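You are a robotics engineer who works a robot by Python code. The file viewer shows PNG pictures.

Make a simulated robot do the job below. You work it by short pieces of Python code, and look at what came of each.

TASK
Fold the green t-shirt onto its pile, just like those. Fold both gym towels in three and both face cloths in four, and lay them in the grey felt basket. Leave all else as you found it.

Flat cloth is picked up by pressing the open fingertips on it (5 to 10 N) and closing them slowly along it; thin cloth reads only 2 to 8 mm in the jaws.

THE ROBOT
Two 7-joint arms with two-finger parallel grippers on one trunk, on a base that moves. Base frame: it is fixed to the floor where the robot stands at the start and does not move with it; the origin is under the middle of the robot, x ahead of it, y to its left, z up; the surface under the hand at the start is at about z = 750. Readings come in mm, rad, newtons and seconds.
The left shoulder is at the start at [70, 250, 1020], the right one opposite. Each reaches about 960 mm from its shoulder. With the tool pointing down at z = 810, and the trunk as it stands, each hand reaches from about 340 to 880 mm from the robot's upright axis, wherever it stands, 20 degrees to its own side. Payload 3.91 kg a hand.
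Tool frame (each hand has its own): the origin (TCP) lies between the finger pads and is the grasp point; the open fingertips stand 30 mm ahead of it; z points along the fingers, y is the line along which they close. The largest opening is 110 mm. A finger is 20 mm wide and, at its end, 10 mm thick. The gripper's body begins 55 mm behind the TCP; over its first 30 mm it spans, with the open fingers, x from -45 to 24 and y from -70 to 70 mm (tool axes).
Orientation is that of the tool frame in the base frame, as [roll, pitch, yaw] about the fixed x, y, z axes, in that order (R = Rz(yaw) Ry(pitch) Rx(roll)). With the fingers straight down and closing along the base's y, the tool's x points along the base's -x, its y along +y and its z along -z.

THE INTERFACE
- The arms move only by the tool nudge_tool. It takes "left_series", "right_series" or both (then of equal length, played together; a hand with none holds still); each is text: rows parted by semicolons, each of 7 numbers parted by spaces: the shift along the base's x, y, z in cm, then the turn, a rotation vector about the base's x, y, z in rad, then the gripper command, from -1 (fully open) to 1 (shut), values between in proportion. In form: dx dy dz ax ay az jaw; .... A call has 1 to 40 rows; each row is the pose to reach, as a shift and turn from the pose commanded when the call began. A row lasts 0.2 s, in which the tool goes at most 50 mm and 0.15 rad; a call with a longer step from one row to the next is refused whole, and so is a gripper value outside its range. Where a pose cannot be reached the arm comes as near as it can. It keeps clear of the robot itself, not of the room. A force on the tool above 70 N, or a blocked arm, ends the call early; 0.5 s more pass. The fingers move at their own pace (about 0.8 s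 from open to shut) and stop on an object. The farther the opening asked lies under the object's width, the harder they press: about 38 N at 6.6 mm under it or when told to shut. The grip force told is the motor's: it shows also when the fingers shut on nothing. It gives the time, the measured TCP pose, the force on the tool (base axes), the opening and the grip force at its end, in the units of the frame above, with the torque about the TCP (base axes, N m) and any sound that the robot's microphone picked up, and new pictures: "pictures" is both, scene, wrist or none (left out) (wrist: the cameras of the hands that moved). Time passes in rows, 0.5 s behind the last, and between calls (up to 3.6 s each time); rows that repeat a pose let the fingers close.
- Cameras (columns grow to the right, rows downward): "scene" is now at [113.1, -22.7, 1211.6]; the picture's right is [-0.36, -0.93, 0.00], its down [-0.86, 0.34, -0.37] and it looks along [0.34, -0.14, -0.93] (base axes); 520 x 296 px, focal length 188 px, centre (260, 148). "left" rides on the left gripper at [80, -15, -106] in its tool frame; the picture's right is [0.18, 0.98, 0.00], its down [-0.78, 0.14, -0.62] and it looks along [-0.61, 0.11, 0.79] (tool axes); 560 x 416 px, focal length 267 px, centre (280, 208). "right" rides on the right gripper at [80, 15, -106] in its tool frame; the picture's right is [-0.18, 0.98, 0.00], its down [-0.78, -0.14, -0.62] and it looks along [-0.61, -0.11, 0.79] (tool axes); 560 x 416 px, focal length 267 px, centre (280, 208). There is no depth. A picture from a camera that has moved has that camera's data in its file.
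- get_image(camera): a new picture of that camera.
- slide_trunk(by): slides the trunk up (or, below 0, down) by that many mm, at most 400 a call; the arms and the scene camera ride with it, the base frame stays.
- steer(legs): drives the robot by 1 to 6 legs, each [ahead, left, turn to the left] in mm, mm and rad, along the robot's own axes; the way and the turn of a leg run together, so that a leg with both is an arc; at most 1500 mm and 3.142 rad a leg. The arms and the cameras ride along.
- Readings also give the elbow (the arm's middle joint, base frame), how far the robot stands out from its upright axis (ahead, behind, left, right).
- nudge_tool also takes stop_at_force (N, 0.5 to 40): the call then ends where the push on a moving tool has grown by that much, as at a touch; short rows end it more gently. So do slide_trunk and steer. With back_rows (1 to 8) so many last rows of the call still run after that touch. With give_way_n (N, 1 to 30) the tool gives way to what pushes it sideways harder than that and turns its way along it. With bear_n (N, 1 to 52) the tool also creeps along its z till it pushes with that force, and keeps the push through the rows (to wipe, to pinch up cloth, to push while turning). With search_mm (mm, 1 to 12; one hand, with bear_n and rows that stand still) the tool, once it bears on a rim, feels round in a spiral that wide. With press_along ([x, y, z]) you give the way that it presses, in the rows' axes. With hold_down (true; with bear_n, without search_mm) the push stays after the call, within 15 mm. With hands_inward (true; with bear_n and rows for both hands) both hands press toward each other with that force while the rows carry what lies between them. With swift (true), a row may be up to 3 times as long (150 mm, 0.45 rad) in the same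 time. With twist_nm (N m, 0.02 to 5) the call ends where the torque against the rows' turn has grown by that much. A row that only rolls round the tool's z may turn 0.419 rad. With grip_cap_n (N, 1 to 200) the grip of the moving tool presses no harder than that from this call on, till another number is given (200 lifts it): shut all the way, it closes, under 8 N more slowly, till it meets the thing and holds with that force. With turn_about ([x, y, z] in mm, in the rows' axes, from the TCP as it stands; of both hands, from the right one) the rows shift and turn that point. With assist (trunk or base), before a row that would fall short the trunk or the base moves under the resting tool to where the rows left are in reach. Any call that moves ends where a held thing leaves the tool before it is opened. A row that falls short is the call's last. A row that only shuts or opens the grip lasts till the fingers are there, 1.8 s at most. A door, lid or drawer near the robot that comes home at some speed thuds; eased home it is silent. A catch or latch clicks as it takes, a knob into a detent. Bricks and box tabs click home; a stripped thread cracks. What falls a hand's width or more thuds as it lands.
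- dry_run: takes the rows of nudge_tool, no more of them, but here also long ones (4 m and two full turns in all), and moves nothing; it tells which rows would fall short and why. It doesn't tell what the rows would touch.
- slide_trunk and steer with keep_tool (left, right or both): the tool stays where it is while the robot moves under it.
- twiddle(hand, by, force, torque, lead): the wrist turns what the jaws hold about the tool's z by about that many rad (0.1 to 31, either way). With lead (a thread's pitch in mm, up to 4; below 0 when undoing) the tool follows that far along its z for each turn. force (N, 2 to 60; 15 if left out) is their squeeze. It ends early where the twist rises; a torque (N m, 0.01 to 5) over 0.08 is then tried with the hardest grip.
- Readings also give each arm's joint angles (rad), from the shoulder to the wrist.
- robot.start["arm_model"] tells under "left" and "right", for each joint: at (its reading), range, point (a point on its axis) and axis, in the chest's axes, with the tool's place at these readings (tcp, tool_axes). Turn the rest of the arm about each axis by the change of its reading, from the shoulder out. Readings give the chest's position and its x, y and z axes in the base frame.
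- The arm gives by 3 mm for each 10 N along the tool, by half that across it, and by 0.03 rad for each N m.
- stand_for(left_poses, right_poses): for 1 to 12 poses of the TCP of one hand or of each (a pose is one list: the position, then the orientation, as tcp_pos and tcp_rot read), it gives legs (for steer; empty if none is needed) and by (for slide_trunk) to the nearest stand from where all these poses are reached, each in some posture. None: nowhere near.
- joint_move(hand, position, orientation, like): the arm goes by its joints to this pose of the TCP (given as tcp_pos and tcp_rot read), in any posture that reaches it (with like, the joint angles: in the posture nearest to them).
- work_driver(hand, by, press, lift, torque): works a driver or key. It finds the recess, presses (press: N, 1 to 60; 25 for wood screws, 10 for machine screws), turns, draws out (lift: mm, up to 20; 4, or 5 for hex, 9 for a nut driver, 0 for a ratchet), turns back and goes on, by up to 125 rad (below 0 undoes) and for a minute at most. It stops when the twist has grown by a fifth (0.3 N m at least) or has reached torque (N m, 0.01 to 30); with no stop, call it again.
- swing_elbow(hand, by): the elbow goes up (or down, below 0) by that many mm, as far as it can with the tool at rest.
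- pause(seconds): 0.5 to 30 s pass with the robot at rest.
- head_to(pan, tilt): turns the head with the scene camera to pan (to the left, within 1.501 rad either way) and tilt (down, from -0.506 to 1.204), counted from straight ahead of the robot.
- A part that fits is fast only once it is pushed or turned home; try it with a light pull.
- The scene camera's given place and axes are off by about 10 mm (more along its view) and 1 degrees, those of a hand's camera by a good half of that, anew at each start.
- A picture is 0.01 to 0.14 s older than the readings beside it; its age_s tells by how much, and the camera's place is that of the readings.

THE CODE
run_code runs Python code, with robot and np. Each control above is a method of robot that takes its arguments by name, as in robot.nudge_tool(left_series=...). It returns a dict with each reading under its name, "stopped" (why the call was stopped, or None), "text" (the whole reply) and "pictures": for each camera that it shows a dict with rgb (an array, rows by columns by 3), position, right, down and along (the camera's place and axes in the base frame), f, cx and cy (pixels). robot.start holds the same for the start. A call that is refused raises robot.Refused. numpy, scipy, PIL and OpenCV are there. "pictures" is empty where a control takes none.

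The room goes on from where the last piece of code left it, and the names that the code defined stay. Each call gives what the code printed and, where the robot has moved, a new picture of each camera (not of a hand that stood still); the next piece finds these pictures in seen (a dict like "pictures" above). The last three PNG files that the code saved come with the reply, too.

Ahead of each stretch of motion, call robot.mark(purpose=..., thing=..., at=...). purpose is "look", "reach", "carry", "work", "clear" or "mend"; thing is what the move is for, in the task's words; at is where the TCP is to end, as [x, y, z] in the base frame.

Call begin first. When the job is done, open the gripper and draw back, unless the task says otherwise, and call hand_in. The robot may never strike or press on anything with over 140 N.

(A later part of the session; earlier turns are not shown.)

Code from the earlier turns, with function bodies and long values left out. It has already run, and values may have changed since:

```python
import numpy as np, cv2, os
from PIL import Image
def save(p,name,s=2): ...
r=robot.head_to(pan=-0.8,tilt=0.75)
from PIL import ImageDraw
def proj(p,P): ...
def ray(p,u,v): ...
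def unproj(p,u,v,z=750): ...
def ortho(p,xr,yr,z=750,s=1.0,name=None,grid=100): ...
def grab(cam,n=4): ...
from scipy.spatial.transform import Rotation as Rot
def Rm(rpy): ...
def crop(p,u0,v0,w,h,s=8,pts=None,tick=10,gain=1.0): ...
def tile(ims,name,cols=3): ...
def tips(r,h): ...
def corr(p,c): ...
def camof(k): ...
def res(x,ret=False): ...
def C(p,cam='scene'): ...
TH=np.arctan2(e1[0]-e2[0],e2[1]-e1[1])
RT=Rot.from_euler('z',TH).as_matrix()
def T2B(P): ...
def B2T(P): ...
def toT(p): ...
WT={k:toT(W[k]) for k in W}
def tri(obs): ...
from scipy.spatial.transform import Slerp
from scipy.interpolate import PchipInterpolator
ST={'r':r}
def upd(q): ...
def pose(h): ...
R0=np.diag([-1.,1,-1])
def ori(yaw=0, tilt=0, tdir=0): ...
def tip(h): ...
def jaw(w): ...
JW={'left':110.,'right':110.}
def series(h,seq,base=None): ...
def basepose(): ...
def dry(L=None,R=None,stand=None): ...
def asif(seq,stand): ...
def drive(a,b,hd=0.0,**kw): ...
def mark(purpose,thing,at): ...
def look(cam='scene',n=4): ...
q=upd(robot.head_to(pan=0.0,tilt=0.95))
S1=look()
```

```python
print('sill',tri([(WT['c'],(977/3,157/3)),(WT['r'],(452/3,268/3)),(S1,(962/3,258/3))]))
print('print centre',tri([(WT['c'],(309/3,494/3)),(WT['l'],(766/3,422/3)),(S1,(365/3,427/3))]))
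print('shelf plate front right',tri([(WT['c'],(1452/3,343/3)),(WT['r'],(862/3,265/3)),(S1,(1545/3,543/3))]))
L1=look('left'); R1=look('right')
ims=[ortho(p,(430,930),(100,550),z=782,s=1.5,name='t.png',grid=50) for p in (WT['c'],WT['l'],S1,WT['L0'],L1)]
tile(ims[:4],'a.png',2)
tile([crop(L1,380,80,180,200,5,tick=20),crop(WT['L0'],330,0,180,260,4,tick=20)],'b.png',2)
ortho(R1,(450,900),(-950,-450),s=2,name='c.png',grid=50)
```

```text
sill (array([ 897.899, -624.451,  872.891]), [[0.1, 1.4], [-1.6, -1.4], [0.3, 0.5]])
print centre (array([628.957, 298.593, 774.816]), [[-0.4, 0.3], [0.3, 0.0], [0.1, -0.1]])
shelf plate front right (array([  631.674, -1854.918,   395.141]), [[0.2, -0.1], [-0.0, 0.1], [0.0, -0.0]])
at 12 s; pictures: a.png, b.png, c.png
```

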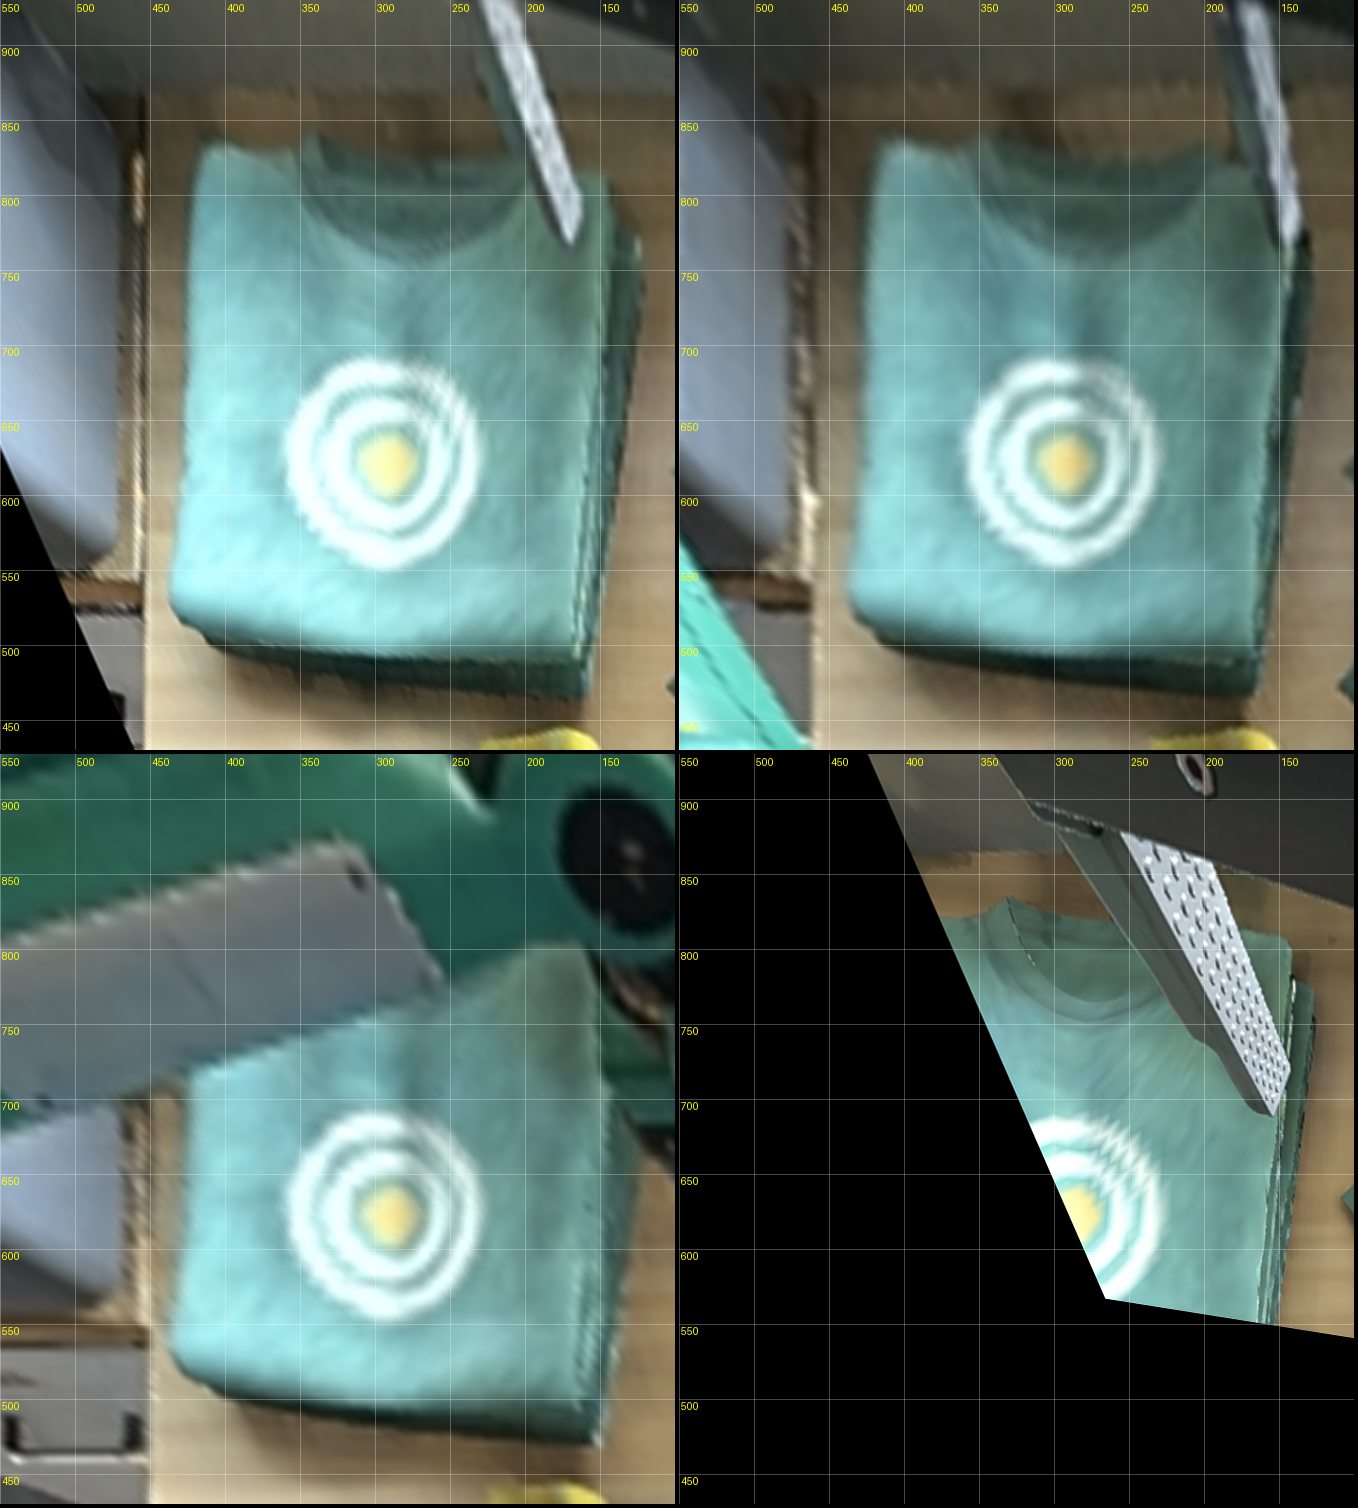

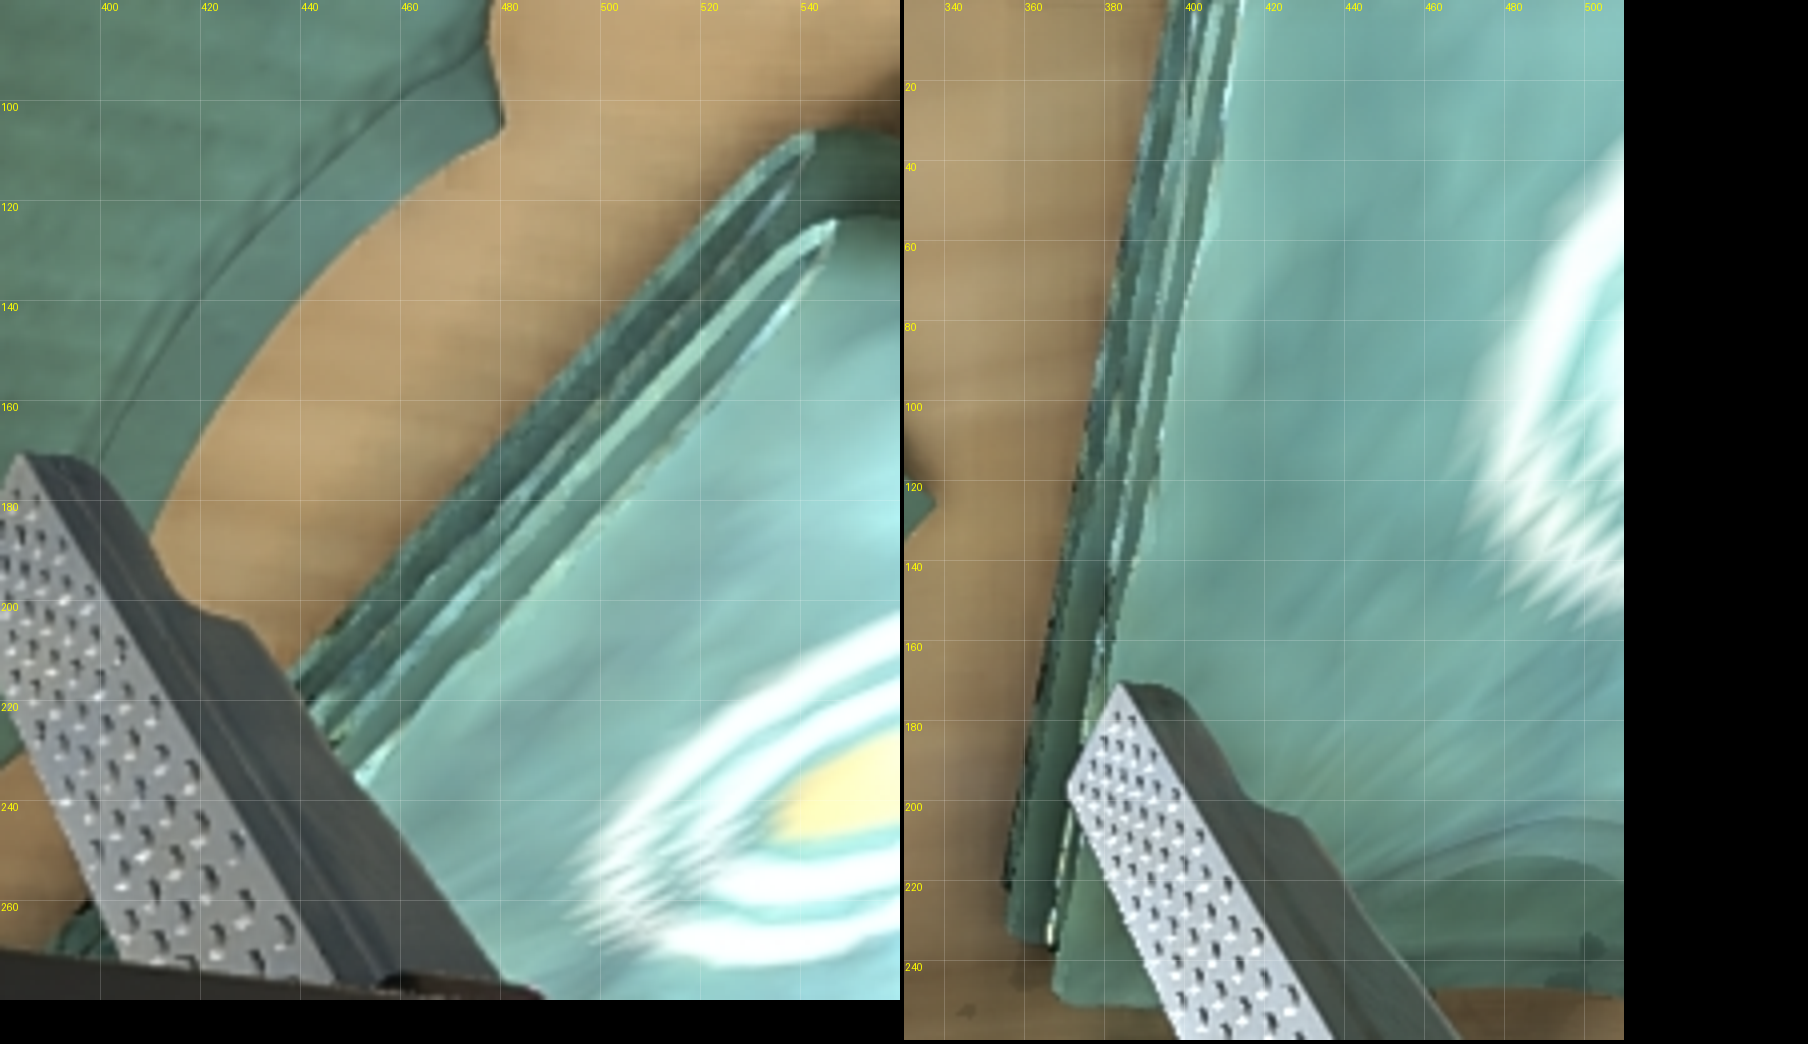

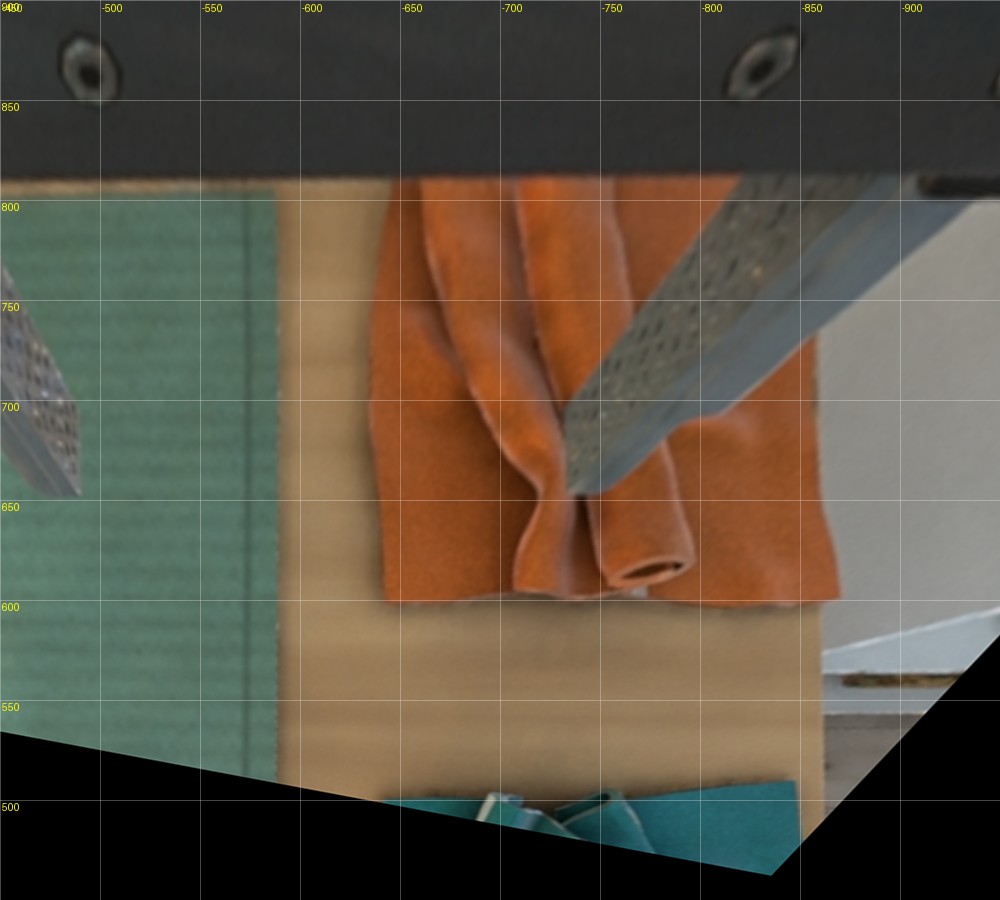

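```python
from scipy.interpolate import CubicSpline
from scipy.spatial.transform import RotationSpline
def curve(wps,ts=None):
    P=np.array([w[0] for w in wps],float); Rs=Rot.from_matrix(np.array([w[1] for w in wps])); Wd=np.array([w[2] for w in wps],float)
    if ts is None:
        d=np.maximum(np.linalg.norm(np.diff(P,axis=0),axis=1),(Rs[1:]*Rs[:-1].inv()).magnitude()*200)+1e-3; ts=np.r_[0,np.cumsum(d)]/d.sum()
    fp=PchipInterpolator(ts,P); fw=PchipInterpolator(ts,Wd); fr=Slerp(ts,Rs)
    return lambda s:(fp(s),fr(float(np.clip(s,0,ts[-1]))).as_matrix(),float(fw(s)))
def ease(t,k=0.25):
    t=np.clip(t,0,1); v=1/(1-k)
    return float(v*t*t/(2*k) if t<k else (1-v*(1-t)**2/(2*k) if t>1-k else v*(t-k/2)))
def cur(h): return (tip(h),pose(h)[1],JW[h])
def sample(fs,step=42,rstep=0.135,nmin=2):
    for n in range(nmin,400):
        out={h:[f(ease(i/n)) for i in range(n+1)] for h,f in fs.items()}; ok=True
        for s in out.values():
            P=np.array([t-R[:,2]*30 for t,R,w in s]); Rs=Rot.from_matrix(np.array([R for t,R,w in s]))
            if np.linalg.norm(np.diff(P,axis=0),axis=1).max()>step or (Rs[1:]*Rs[:-1].inv()).magnitude().max()>rstep: ok=False
        if ok: return {h:s[1:] for h,s in out.items()}
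def status(q=None):
    q=q or ST['r']
    for h in('left','right'): print(' ',h,'tip',tip(h).round(1),'w',q[h+'_gripper_width'],'gf',q[h+'_gripper_force'],'F',B2T(q[h+'_ft_force']).round(1),'elbow',B2T(q[h+'_elbow']).round(),'j',np.round(q[h+'_joint angles'],2))
def run(seqs,check=True,quiet=False,**kw):
    n=len(next(iter(seqs.values())))
    if check:
        idx=sorted(set(np.linspace(0,n-1,min(n,40)).round().astype(int)))
        t=dry(*[([seqs[h][i] for i in idx] if h in seqs else None) for h in('left','right')])['text']
        if 'every row is in reach' not in t: print('NOT RUN:',t); raise RuntimeError('reach')
    for i in range(0,n,40):
        q=upd(robot.nudge_tool(**{h+'_series':series(h,s[i:i+40]) for h,s in seqs.items()},**kw))
        for h,s in seqs.items(): JW[h]=s[i:i+40][-1][2]
        if q['stopped']: print('STOPPED',q['stopped']); break
    extra=[k for k in q if k not in robot.start]
    if not quiet: print('rows',n,'t',q['t'],{k:q[k] for k in extra}); status(q)
    return q
def plan(L=None,R=None,ts=None,step=42,rstep=0.135,nmin=2):
    return sample({h:curve([cur(h)]+list(w),ts) for h,w in(('left',L),('right',R)) if w is not None},step,rstep,nmin)
def go(L=None,R=None,ts=None,step=42,rstep=0.135,nmin=2,**kw): return run(plan(L,R,ts,step,rstep,nmin),**kw)
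oL=ori(90); oR=ori(0,20,0)
# test the whole fold first
print(dry([((256,-110,790),oL,36),((256,-110,750),oL,36),((429,-110,905),ori(90,20,180),0),((584,-110,765),ori(90,38,180),0)],
          [((326,-555,790),oR,36),((326,-555,750),oR,36),((423,-540,850),ori(0,15,180),0),((520,-540,762),ori(0,50,180),0)])['text'])
mark('reach','green t-shirt',(256,-110,790))
q=go(L=[((262,-108,800),ori(85),40),((256,-110,762),oL,36)],R=[((322,-556,800),oR,40),((323,-556,765),oR,36)],ts=[0,.8,1])
Lw=look('left'); Rw=look('right')
tile([ortho(Lw,(150,400),(-230,20),s=2.5,name='t.png',grid=50),ortho(Rw,(220,470),(-680,-430),s=2.5,name='t.png',grid=50)],'a.png',2)
```

```text
every row is in reach
rows 19 t 17.1 {"left joints allow a turn about the tool's z of": [6.283, 0.0], "right joints allow a turn about the tool's z of": [2.967, -5.061]}
  left tip [ 255.2 -109.4  762.4] w 37.7 gf 0.0 F [-0.5 -0.2  0.2] elbow [ 194.  241. 1085.] j [ 0.8   1.03 -1.69  2.34  0.72 -1.34  3.02]
  right tip [ 322.  -555.3  766.6] w 38.1 gf 0.0 F [ 0.  -0.2 -0.4] elbow [ 258. -899. 1111.] j [ 1.07  0.92 -2.04  2.34  0.34 -1.28  1.76]
at 17 s; pictures: scene, right, left, t.png, a.png
```

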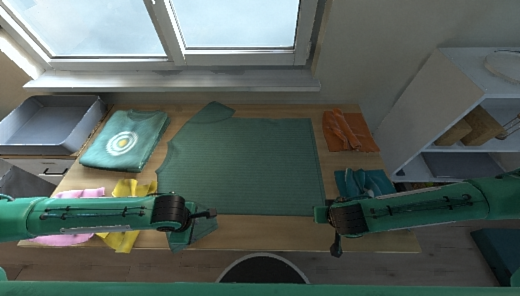

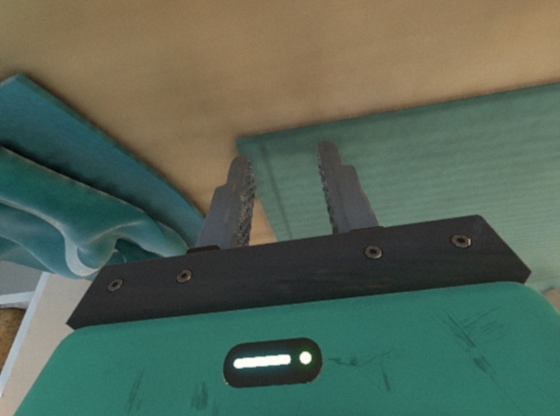

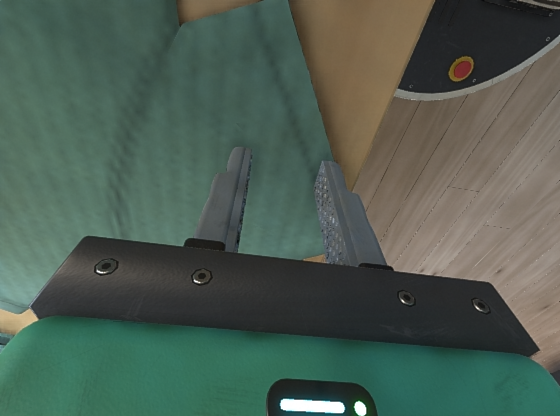

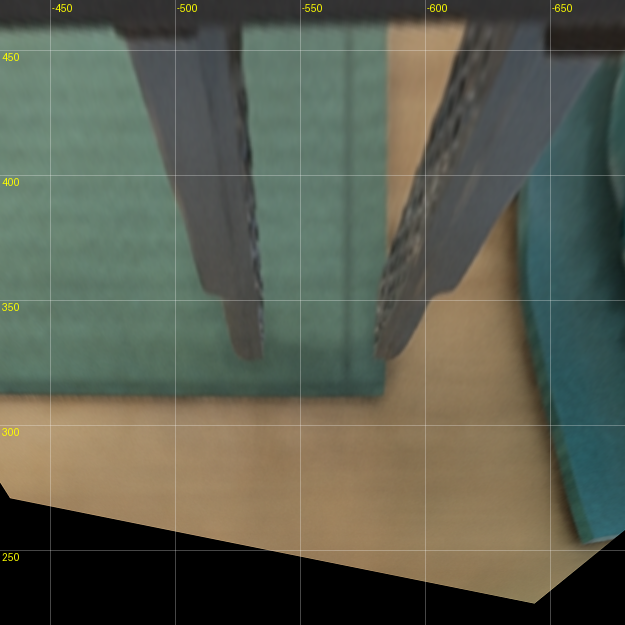

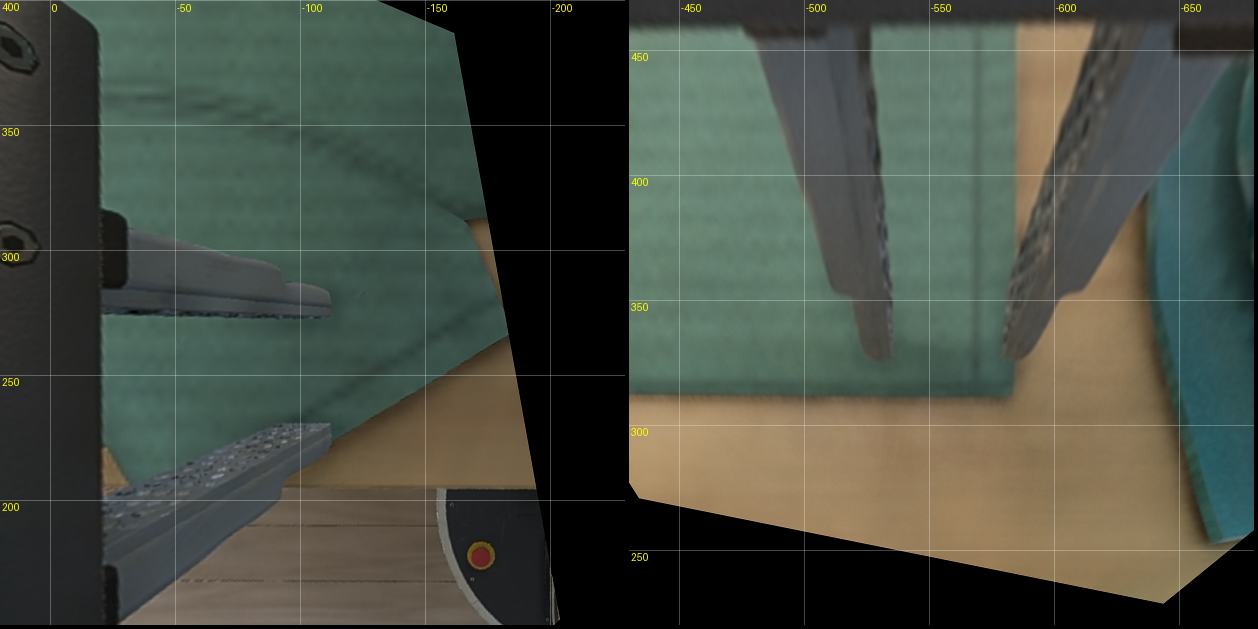

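```python
mark('work','green t-shirt',(256,-110,780))
tl,tr=tip('left'),tip('right')
sL=[(tl+[0,0,-4],oL,36)]+[(tl+[0,0,-7],oL,36)]*5
sR=[(tr+[3,0,-4],oR,36)]+[(tr+[5,0,-7],oR,36)]*5
q=run({'left':sL,'right':sR},bear_n=7)
print(q['text'][:600])
```

```text
rows 6 t 18.5 {'left_mean force': [0.1, 0.32, 4.56], 'right_mean force': [-0.31, -0.62, 4.88], "left joints allow a turn about the tool's z of": [6.283, 0.0], "right joints allow a turn about the tool's z of": [2.967, -5.061]}
  left tip [ 254.6 -109.7  749.3] w 35.4 gf 0.1 F [0.7 0.9 8. ] elbow [ 192.  240. 1080.] j [ 0.78  1.02 -1.69  2.31  0.71 -1.31  3.  ]
  right tip [ 329.4 -555.5  753.9] w 35.4 gf 1.0 F [-1.1 -0.6  7.5] elbow [ 258. -897. 1107.] j [ 1.06  0.91 -2.03  2.29  0.34 -1.25  1.75]
t: 18.5
left_tcp_pos: [276.6, -19.0, 779.3]
left_tcp_rot: [3.14, -0.003, -1.234]
left_ft_force: [0.4, 1.1, 8.0]
left_mean force: [0.1, 0.32, 4.56]
left_moment: [0.0, 0.08, -0.01]
left_gripper_width: 35.4
left_gripper_force: 0.1
left_joint angles: [0.782, 1.023, -1.691, 2.311, 0.707, -1.307, 3.004]
left_elbow: [101.8, 289.7, 1079.9]
right_tcp_pos: [485.3, -418.3, 782.1]
right_tcp_rot: [3.14, 0.347, -2.803]
right_ft_force: [-0.8, -0.9, 7.5]
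right_mean force: [-0.31, -0.62, 4.88]
right_moment: [-0.14, -0.07, 0.0]
right_gripper_width: 35.4
right_gripper_force: 1.0
right_joint angles: [1.058, 0.913
at 19 s; pictures: scene, right, left
```

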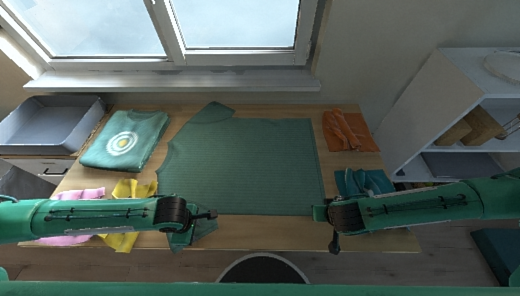

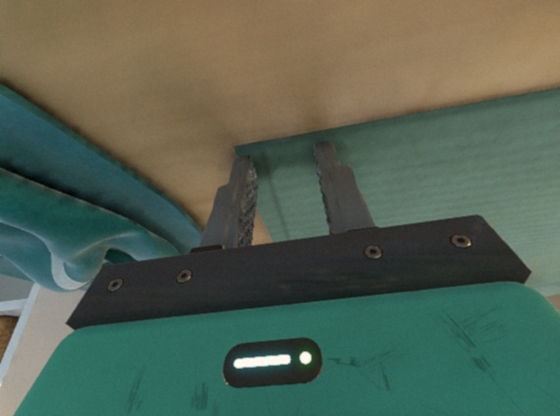

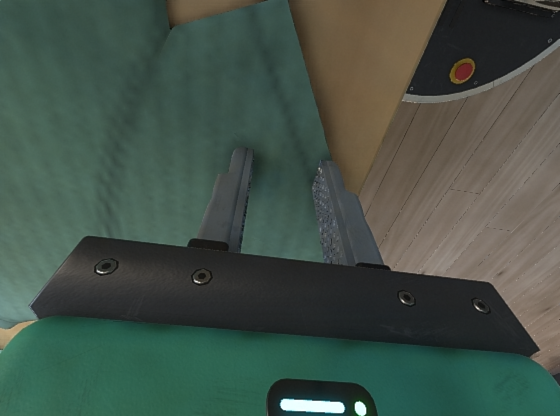

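```python
def closeseq(h,d,n=6,hold=2,frac=1.0):
    t,R,w=cur(h); d=np.asarray(d,float); o=[]
    for i in range(1,n+1):
        wi=w*(1-i/n); o.append((t+d*frac*(w-max(wi,3))/2,R,wi))
    return o+[o[-1]]*hold
q=run({'left':closeseq('left',(1,0,0)),'right':closeseq('right',(0,1,0))},bear_n=7)
```

```text
rows 8 t 20.3 {'left_mean force': [-1.97, -0.47, 7.64], 'right_mean force': [0.78, -2.05, 6.58], "left joints allow a turn about the tool's z of": [6.283, -0.175], "right joints allow a turn about the tool's z of": [2.967, -5.236]}
  left tip [ 270.5 -110.1  749.2] w 2.7 gf 37.9 F [-2.2  0.4  7.5] elbow [ 198.  237. 1080.] j [ 0.8   1.01 -1.67  2.28  0.74 -1.31  2.97]
  right tip [ 330.4 -539.2  753.9] w 5.1 gf 7.3 F [ 0.2 -2.2  6.5] elbow [ 270. -883. 1096.] j [ 1.04  0.86 -2.01  2.28  0.35 -1.29  1.78]
at 20 s; pictures: scene, right, left
```

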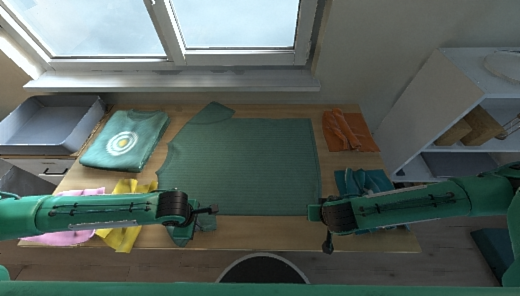

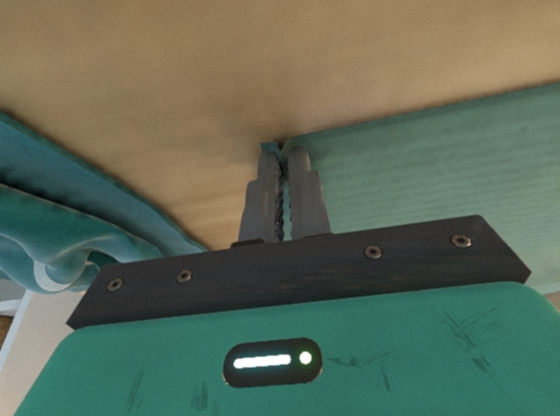

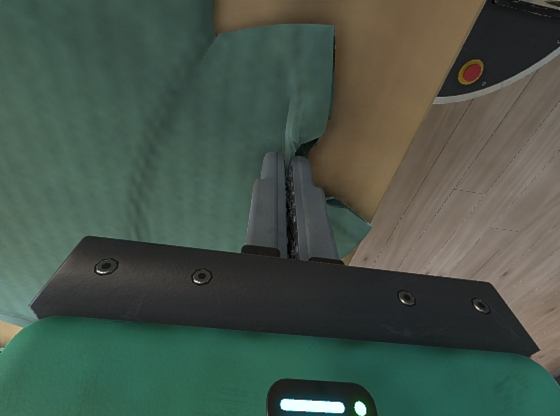

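```python
def arc(p0,p1,hgt,R0_,R1_,w=0,Rmid=None):
    p0=np.asarray(p0,float); p1=np.asarray(p1,float)
    sl=Slerp([0,1],Rot.from_matrix([R0_,R1_])) if Rmid is None else Slerp([0,.5,1],Rot.from_matrix([R0_,Rmid,R1_]))
    def f(s):
        u=0.6*(1-np.cos(np.pi*s))/2+0.4*s
        p=p0+(p1-p0)*u; p=p+[0,0,hgt*np.sin(np.pi*s)]
        return (p,sl(float(np.clip(s,0,1))).as_matrix(),w)
    return f
mark('work','green t-shirt',(590,-110,795))
fs={'left':arc(tip('left'),(583,-110,772),120,pose('left')[1],ori(90,38,180)),
    'right':arc(tip('right'),(522,-541,765),72,pose('right')[1],ori(0,50,180))}
q=run(sample(fs,step=36,rstep=0.09))
S=look(); ortho(S,(150,950),(-750,250),s=1.3,name='a.png',grid=50)
```

```text
rows 19 t 25.2 {"left joints allow a turn about the tool's z of": [4.887, -1.047], "right joints allow a turn about the tool's z of": [2.618, -3.491]}
  left tip [ 584.6 -109.7  769.9] w 2.4 gf 37.7 F [-0.6  1.3  1. ] elbow [ 389.    8. 1079.] j [ 1.14  0.3  -1.49  0.67  1.59 -1.83  1.96]
  right tip [ 522.3 -541.   761.4] w 4.8 gf 7.0 F [-0.6  0.1  1.3] elbow [ 395. -684. 1086.] j [ 1.18  0.28 -1.8   0.74  1.95 -1.84  0.46]
at 25 s; pictures: scene, right, left, a.png
```

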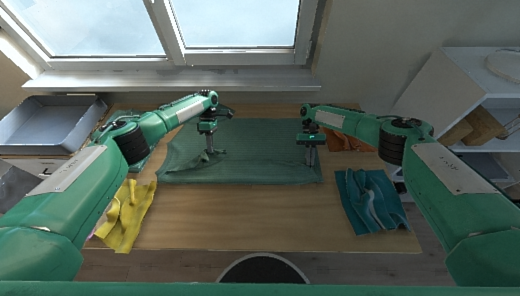

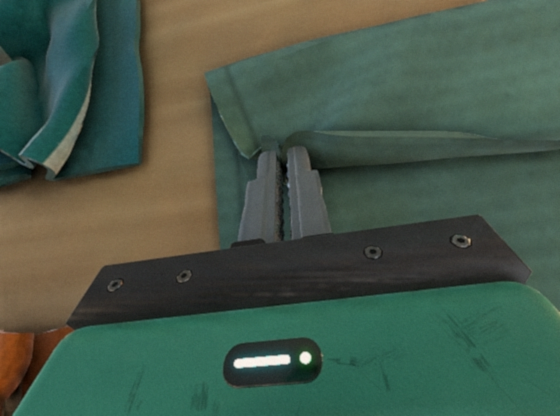

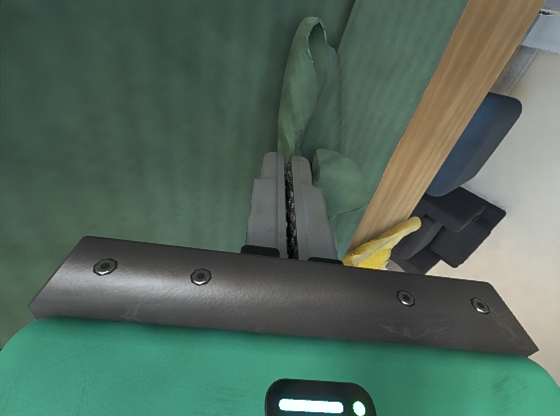

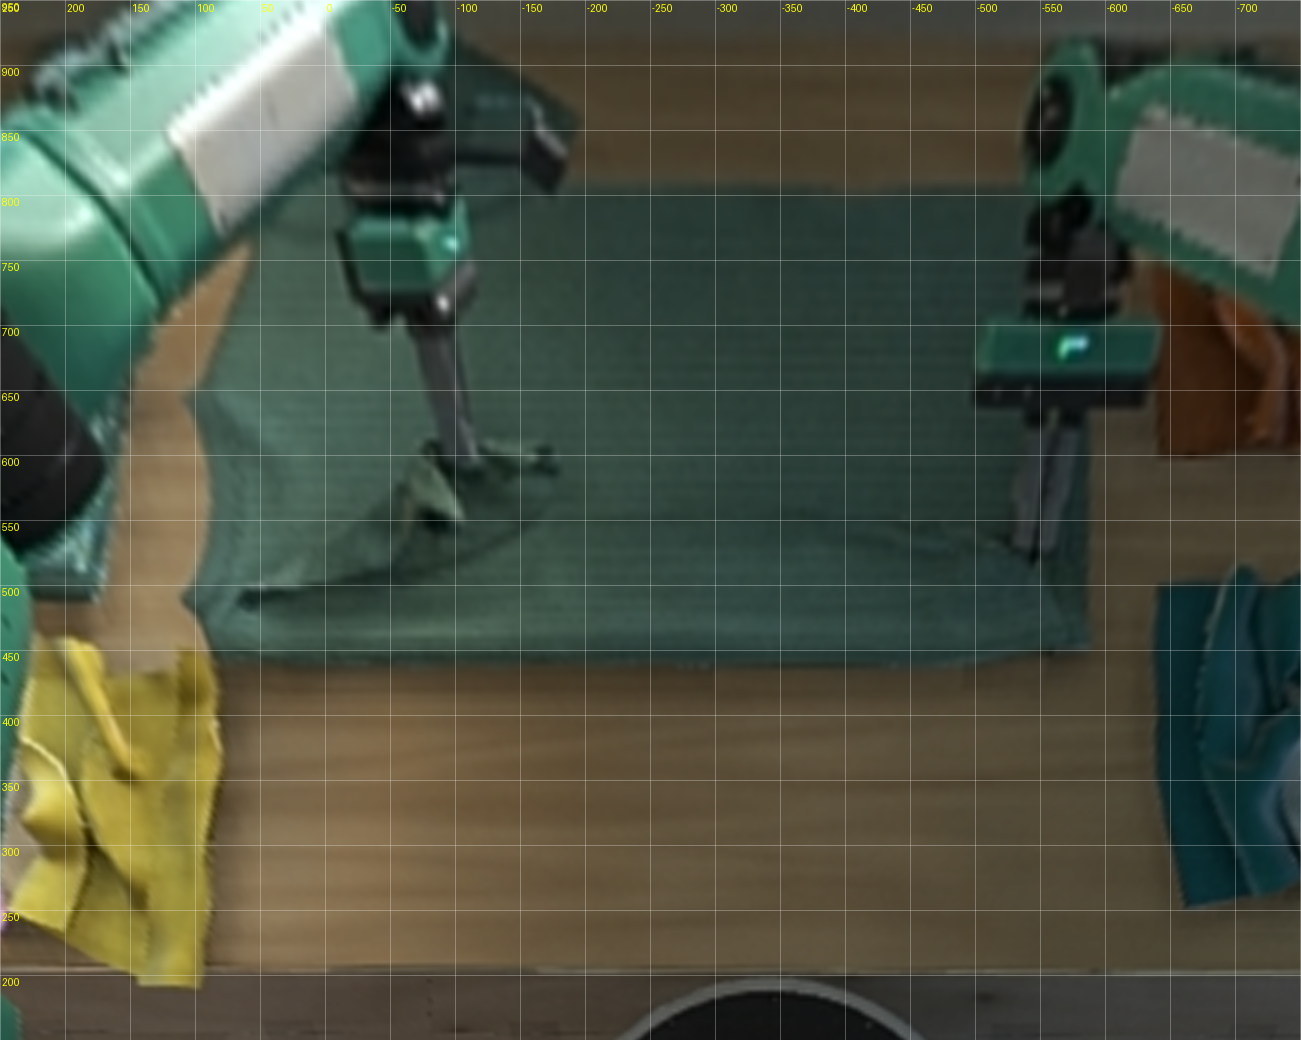

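```python
mark('clear','green t-shirt',(700,-100,860))
oL=pose('left')[1]; oR=pose('right')[1]
s={'left':[((585,-110,772),oL,14),((588,-110,774),oL,28),((595,-110,776),oL,36),((605,-110,780),oL,36)],
   'right':[((515,-545,762),oR,14),((513,-549,762),oR,28),((515,-553,762),oR,40),((528,-553,768),oR,40)]}
p=sample({'left':curve([s['left'][-1],((640,-105,820),ori(70,20,180),40),((760,-95,860),ori(10,18,0),44)]),
          'right':curve([s['right'][-1],((570,-553,805),ori(0,35,180),40),((740,-556,850),ori(0,15,0),40)])})
q=run({h:s[h]+p[h] for h in s})
S=look(); ortho(S,(350,950),(-750,250),s=1.5,name='a.png',grid=50)
```

```text
rows 21 t 29.8 {"left joints allow a turn about the tool's z of": [3.84, -2.269], "right joints allow a turn about the tool's z of": [2.269, -3.665]}
  left tip [759.  -94.8 859.6] w 42.5 gf 0.1 F [ 0.3 -0.9  0.1] elbow [ 377.   96. 1148.] j [ 1.3   0.54 -1.55  1.14  1.2  -1.12  0.85]
  right tip [ 739.6 -555.8  849.8] w 39.8 gf 0.0 F [-0.4  0.1 -0.4] elbow [ 395. -763. 1185.] j [ 1.43  0.49 -1.81  1.17  1.38 -1.04  0.77]
at 30 s; pictures: scene, right, left, a.png
```

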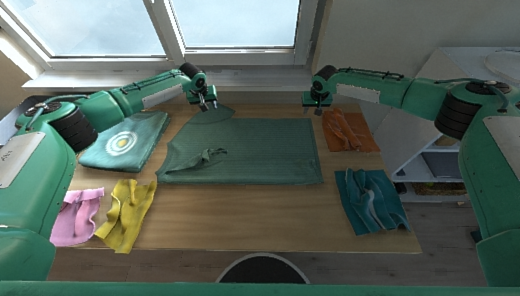

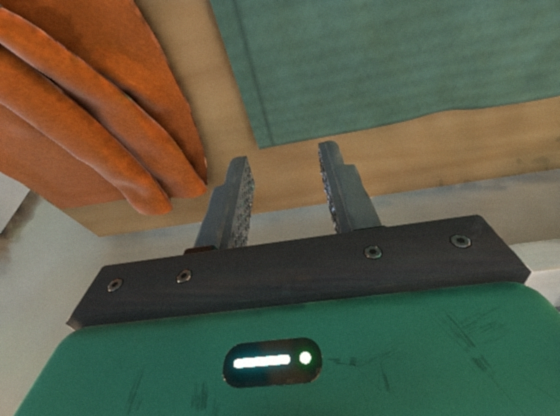

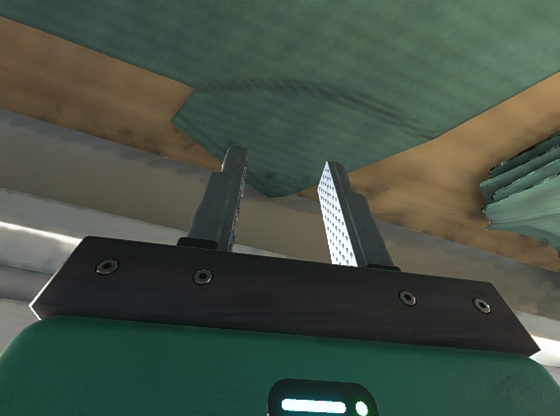

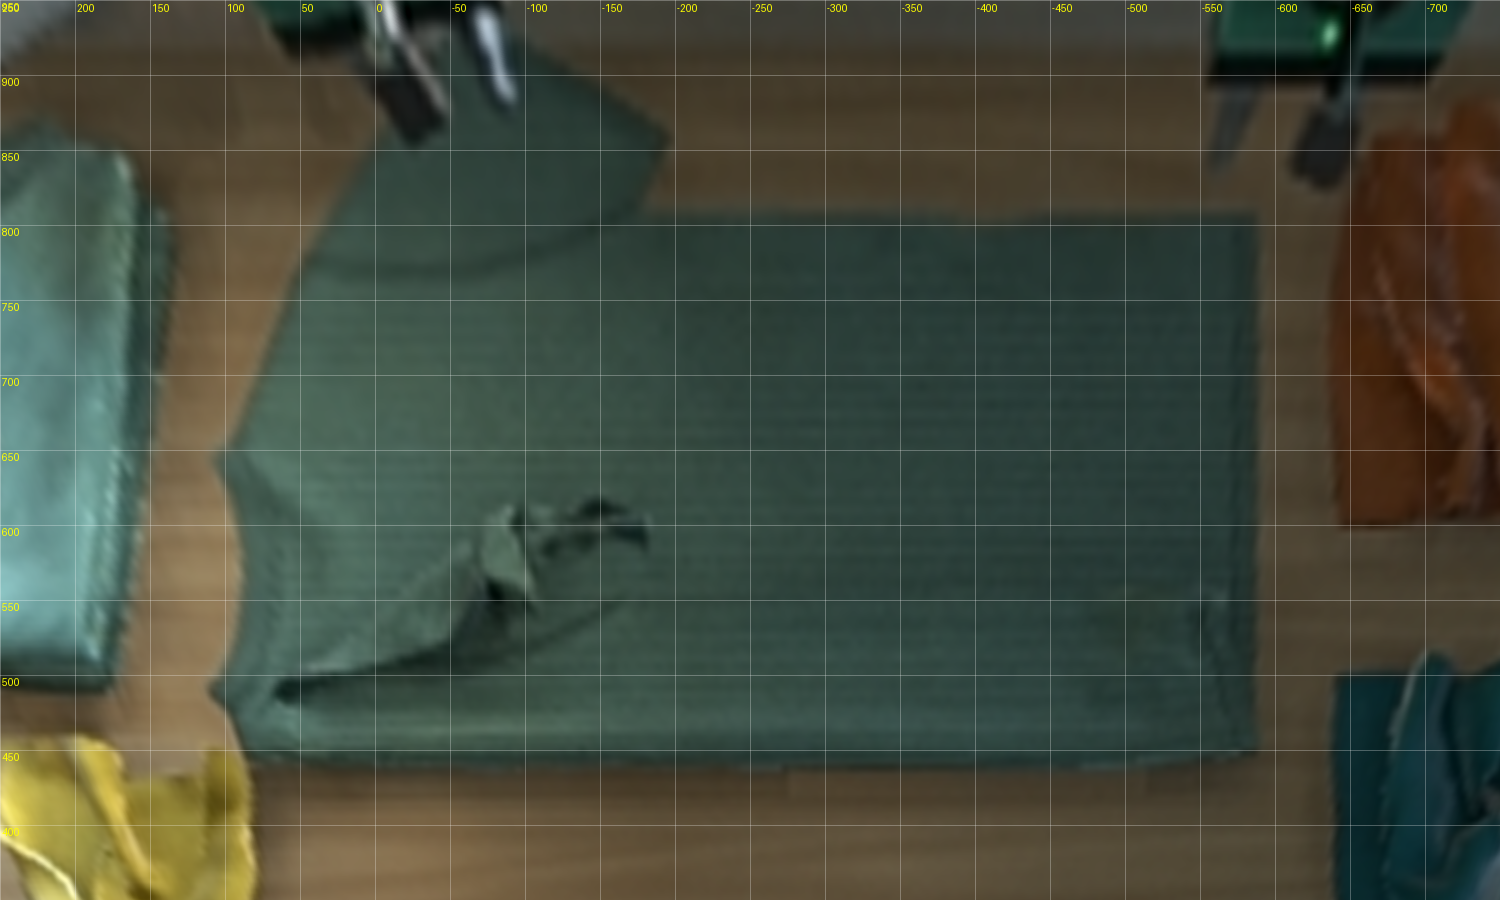

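```python
S=look(n=8)
def enh(im,lo=1,hi=99.5):
    a=np.asarray(im).astype(float); l,h=np.percentile(a,lo),np.percentile(a,hi); return Image.fromarray(np.clip((a-l)/(h-l)*255,0,255).astype(np.uint8))
def omap(p,ar,br,z=750,s=2.0,grid=50,en=True):
    im=ortho(p,ar,br,z,s)
    if en: im=enh(im)
    dr=ImageDraw.Draw(im,'RGBA')
    for x_ in range(int(np.ceil(ar[0]/grid)*grid),ar[1]+1,grid):
        r_=(ar[1]-x_)*s; dr.line([(0,r_),(im.width,r_)],fill=(255,255,255,60)); dr.text((2,r_+1),str(x_),fill=(255,255,0,255))
    for y_ in range(int(np.ceil(br[0]/grid)*grid),br[1]+1,grid):
        c_=(br[1]-y_)*s; dr.line([(c_,0),(c_,im.height)],fill=(255,255,255,60)); dr.text((c_+2,2),str(y_),fill=(255,255,0,255))
    return im
Lw=look('left'); Rw=look('right')
tile([omap(S,(440,700),(-250,90),s=2.6),omap(Lw,(720,980),(-250,90),s=2.6),omap(S,(440,700),(-600,-260),s=2.6),omap(Rw,(660,920),(-740,-400),s=2.6)],'a.png',2)
```

```text
at 30 s; pictures: a.png
```

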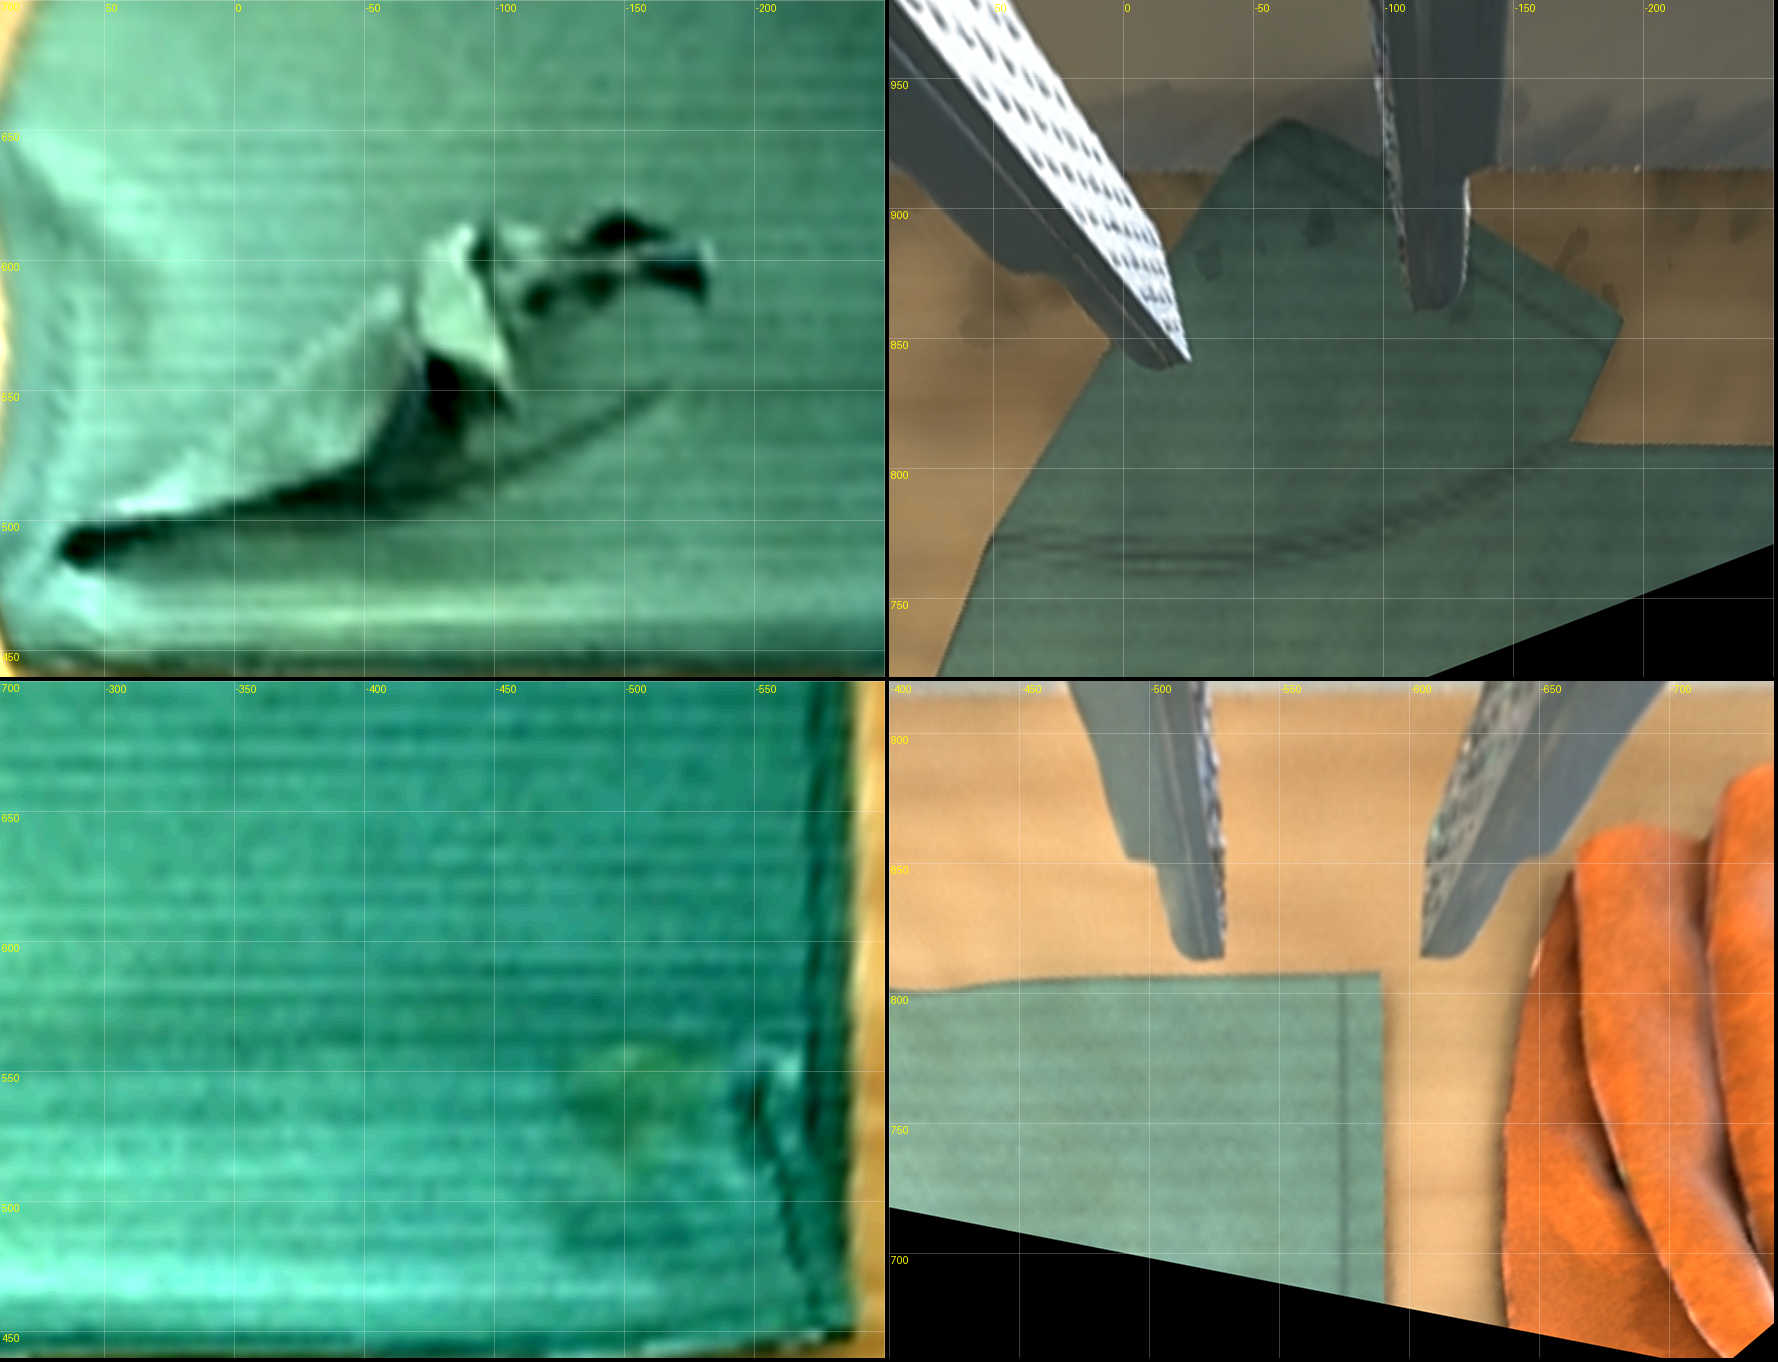

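```python
mark('mend','green t-shirt',(555,-100,835))
q=go(L=[((640,-98,850),ori(5,5,0),44),((560,-100,812),ori(0),44)])
Lw=look('left')
tile([omap(Lw,(470,690),(-220,60),z=762,s=3),omap(S,(470,690),(-220,60),z=762,s=3)],'a.png',2); save(Lw,'b.png',2)
```

```text
rows 7 t 31.8 {"left joints allow a turn about the tool's z of": [3.84, -2.094]}
  left tip [ 560.3 -100.3  812.5] w 42.5 gf 0.0 F [0.  0.  0.1] elbow [ 322.  169. 1138.] j [ 1.23  0.76 -1.62  1.62  1.3  -1.3   0.91]
  right tip [ 739.5 -555.6  849.8] w 39.8 gf 0.0 F [-0.  -0.3 -0.3] elbow [ 395. -763. 1185.] j [ 1.43  0.49 -1.81  1.17  1.38 -1.05  0.77]
at 32 s; pictures: scene, left, a.png, b.png
```

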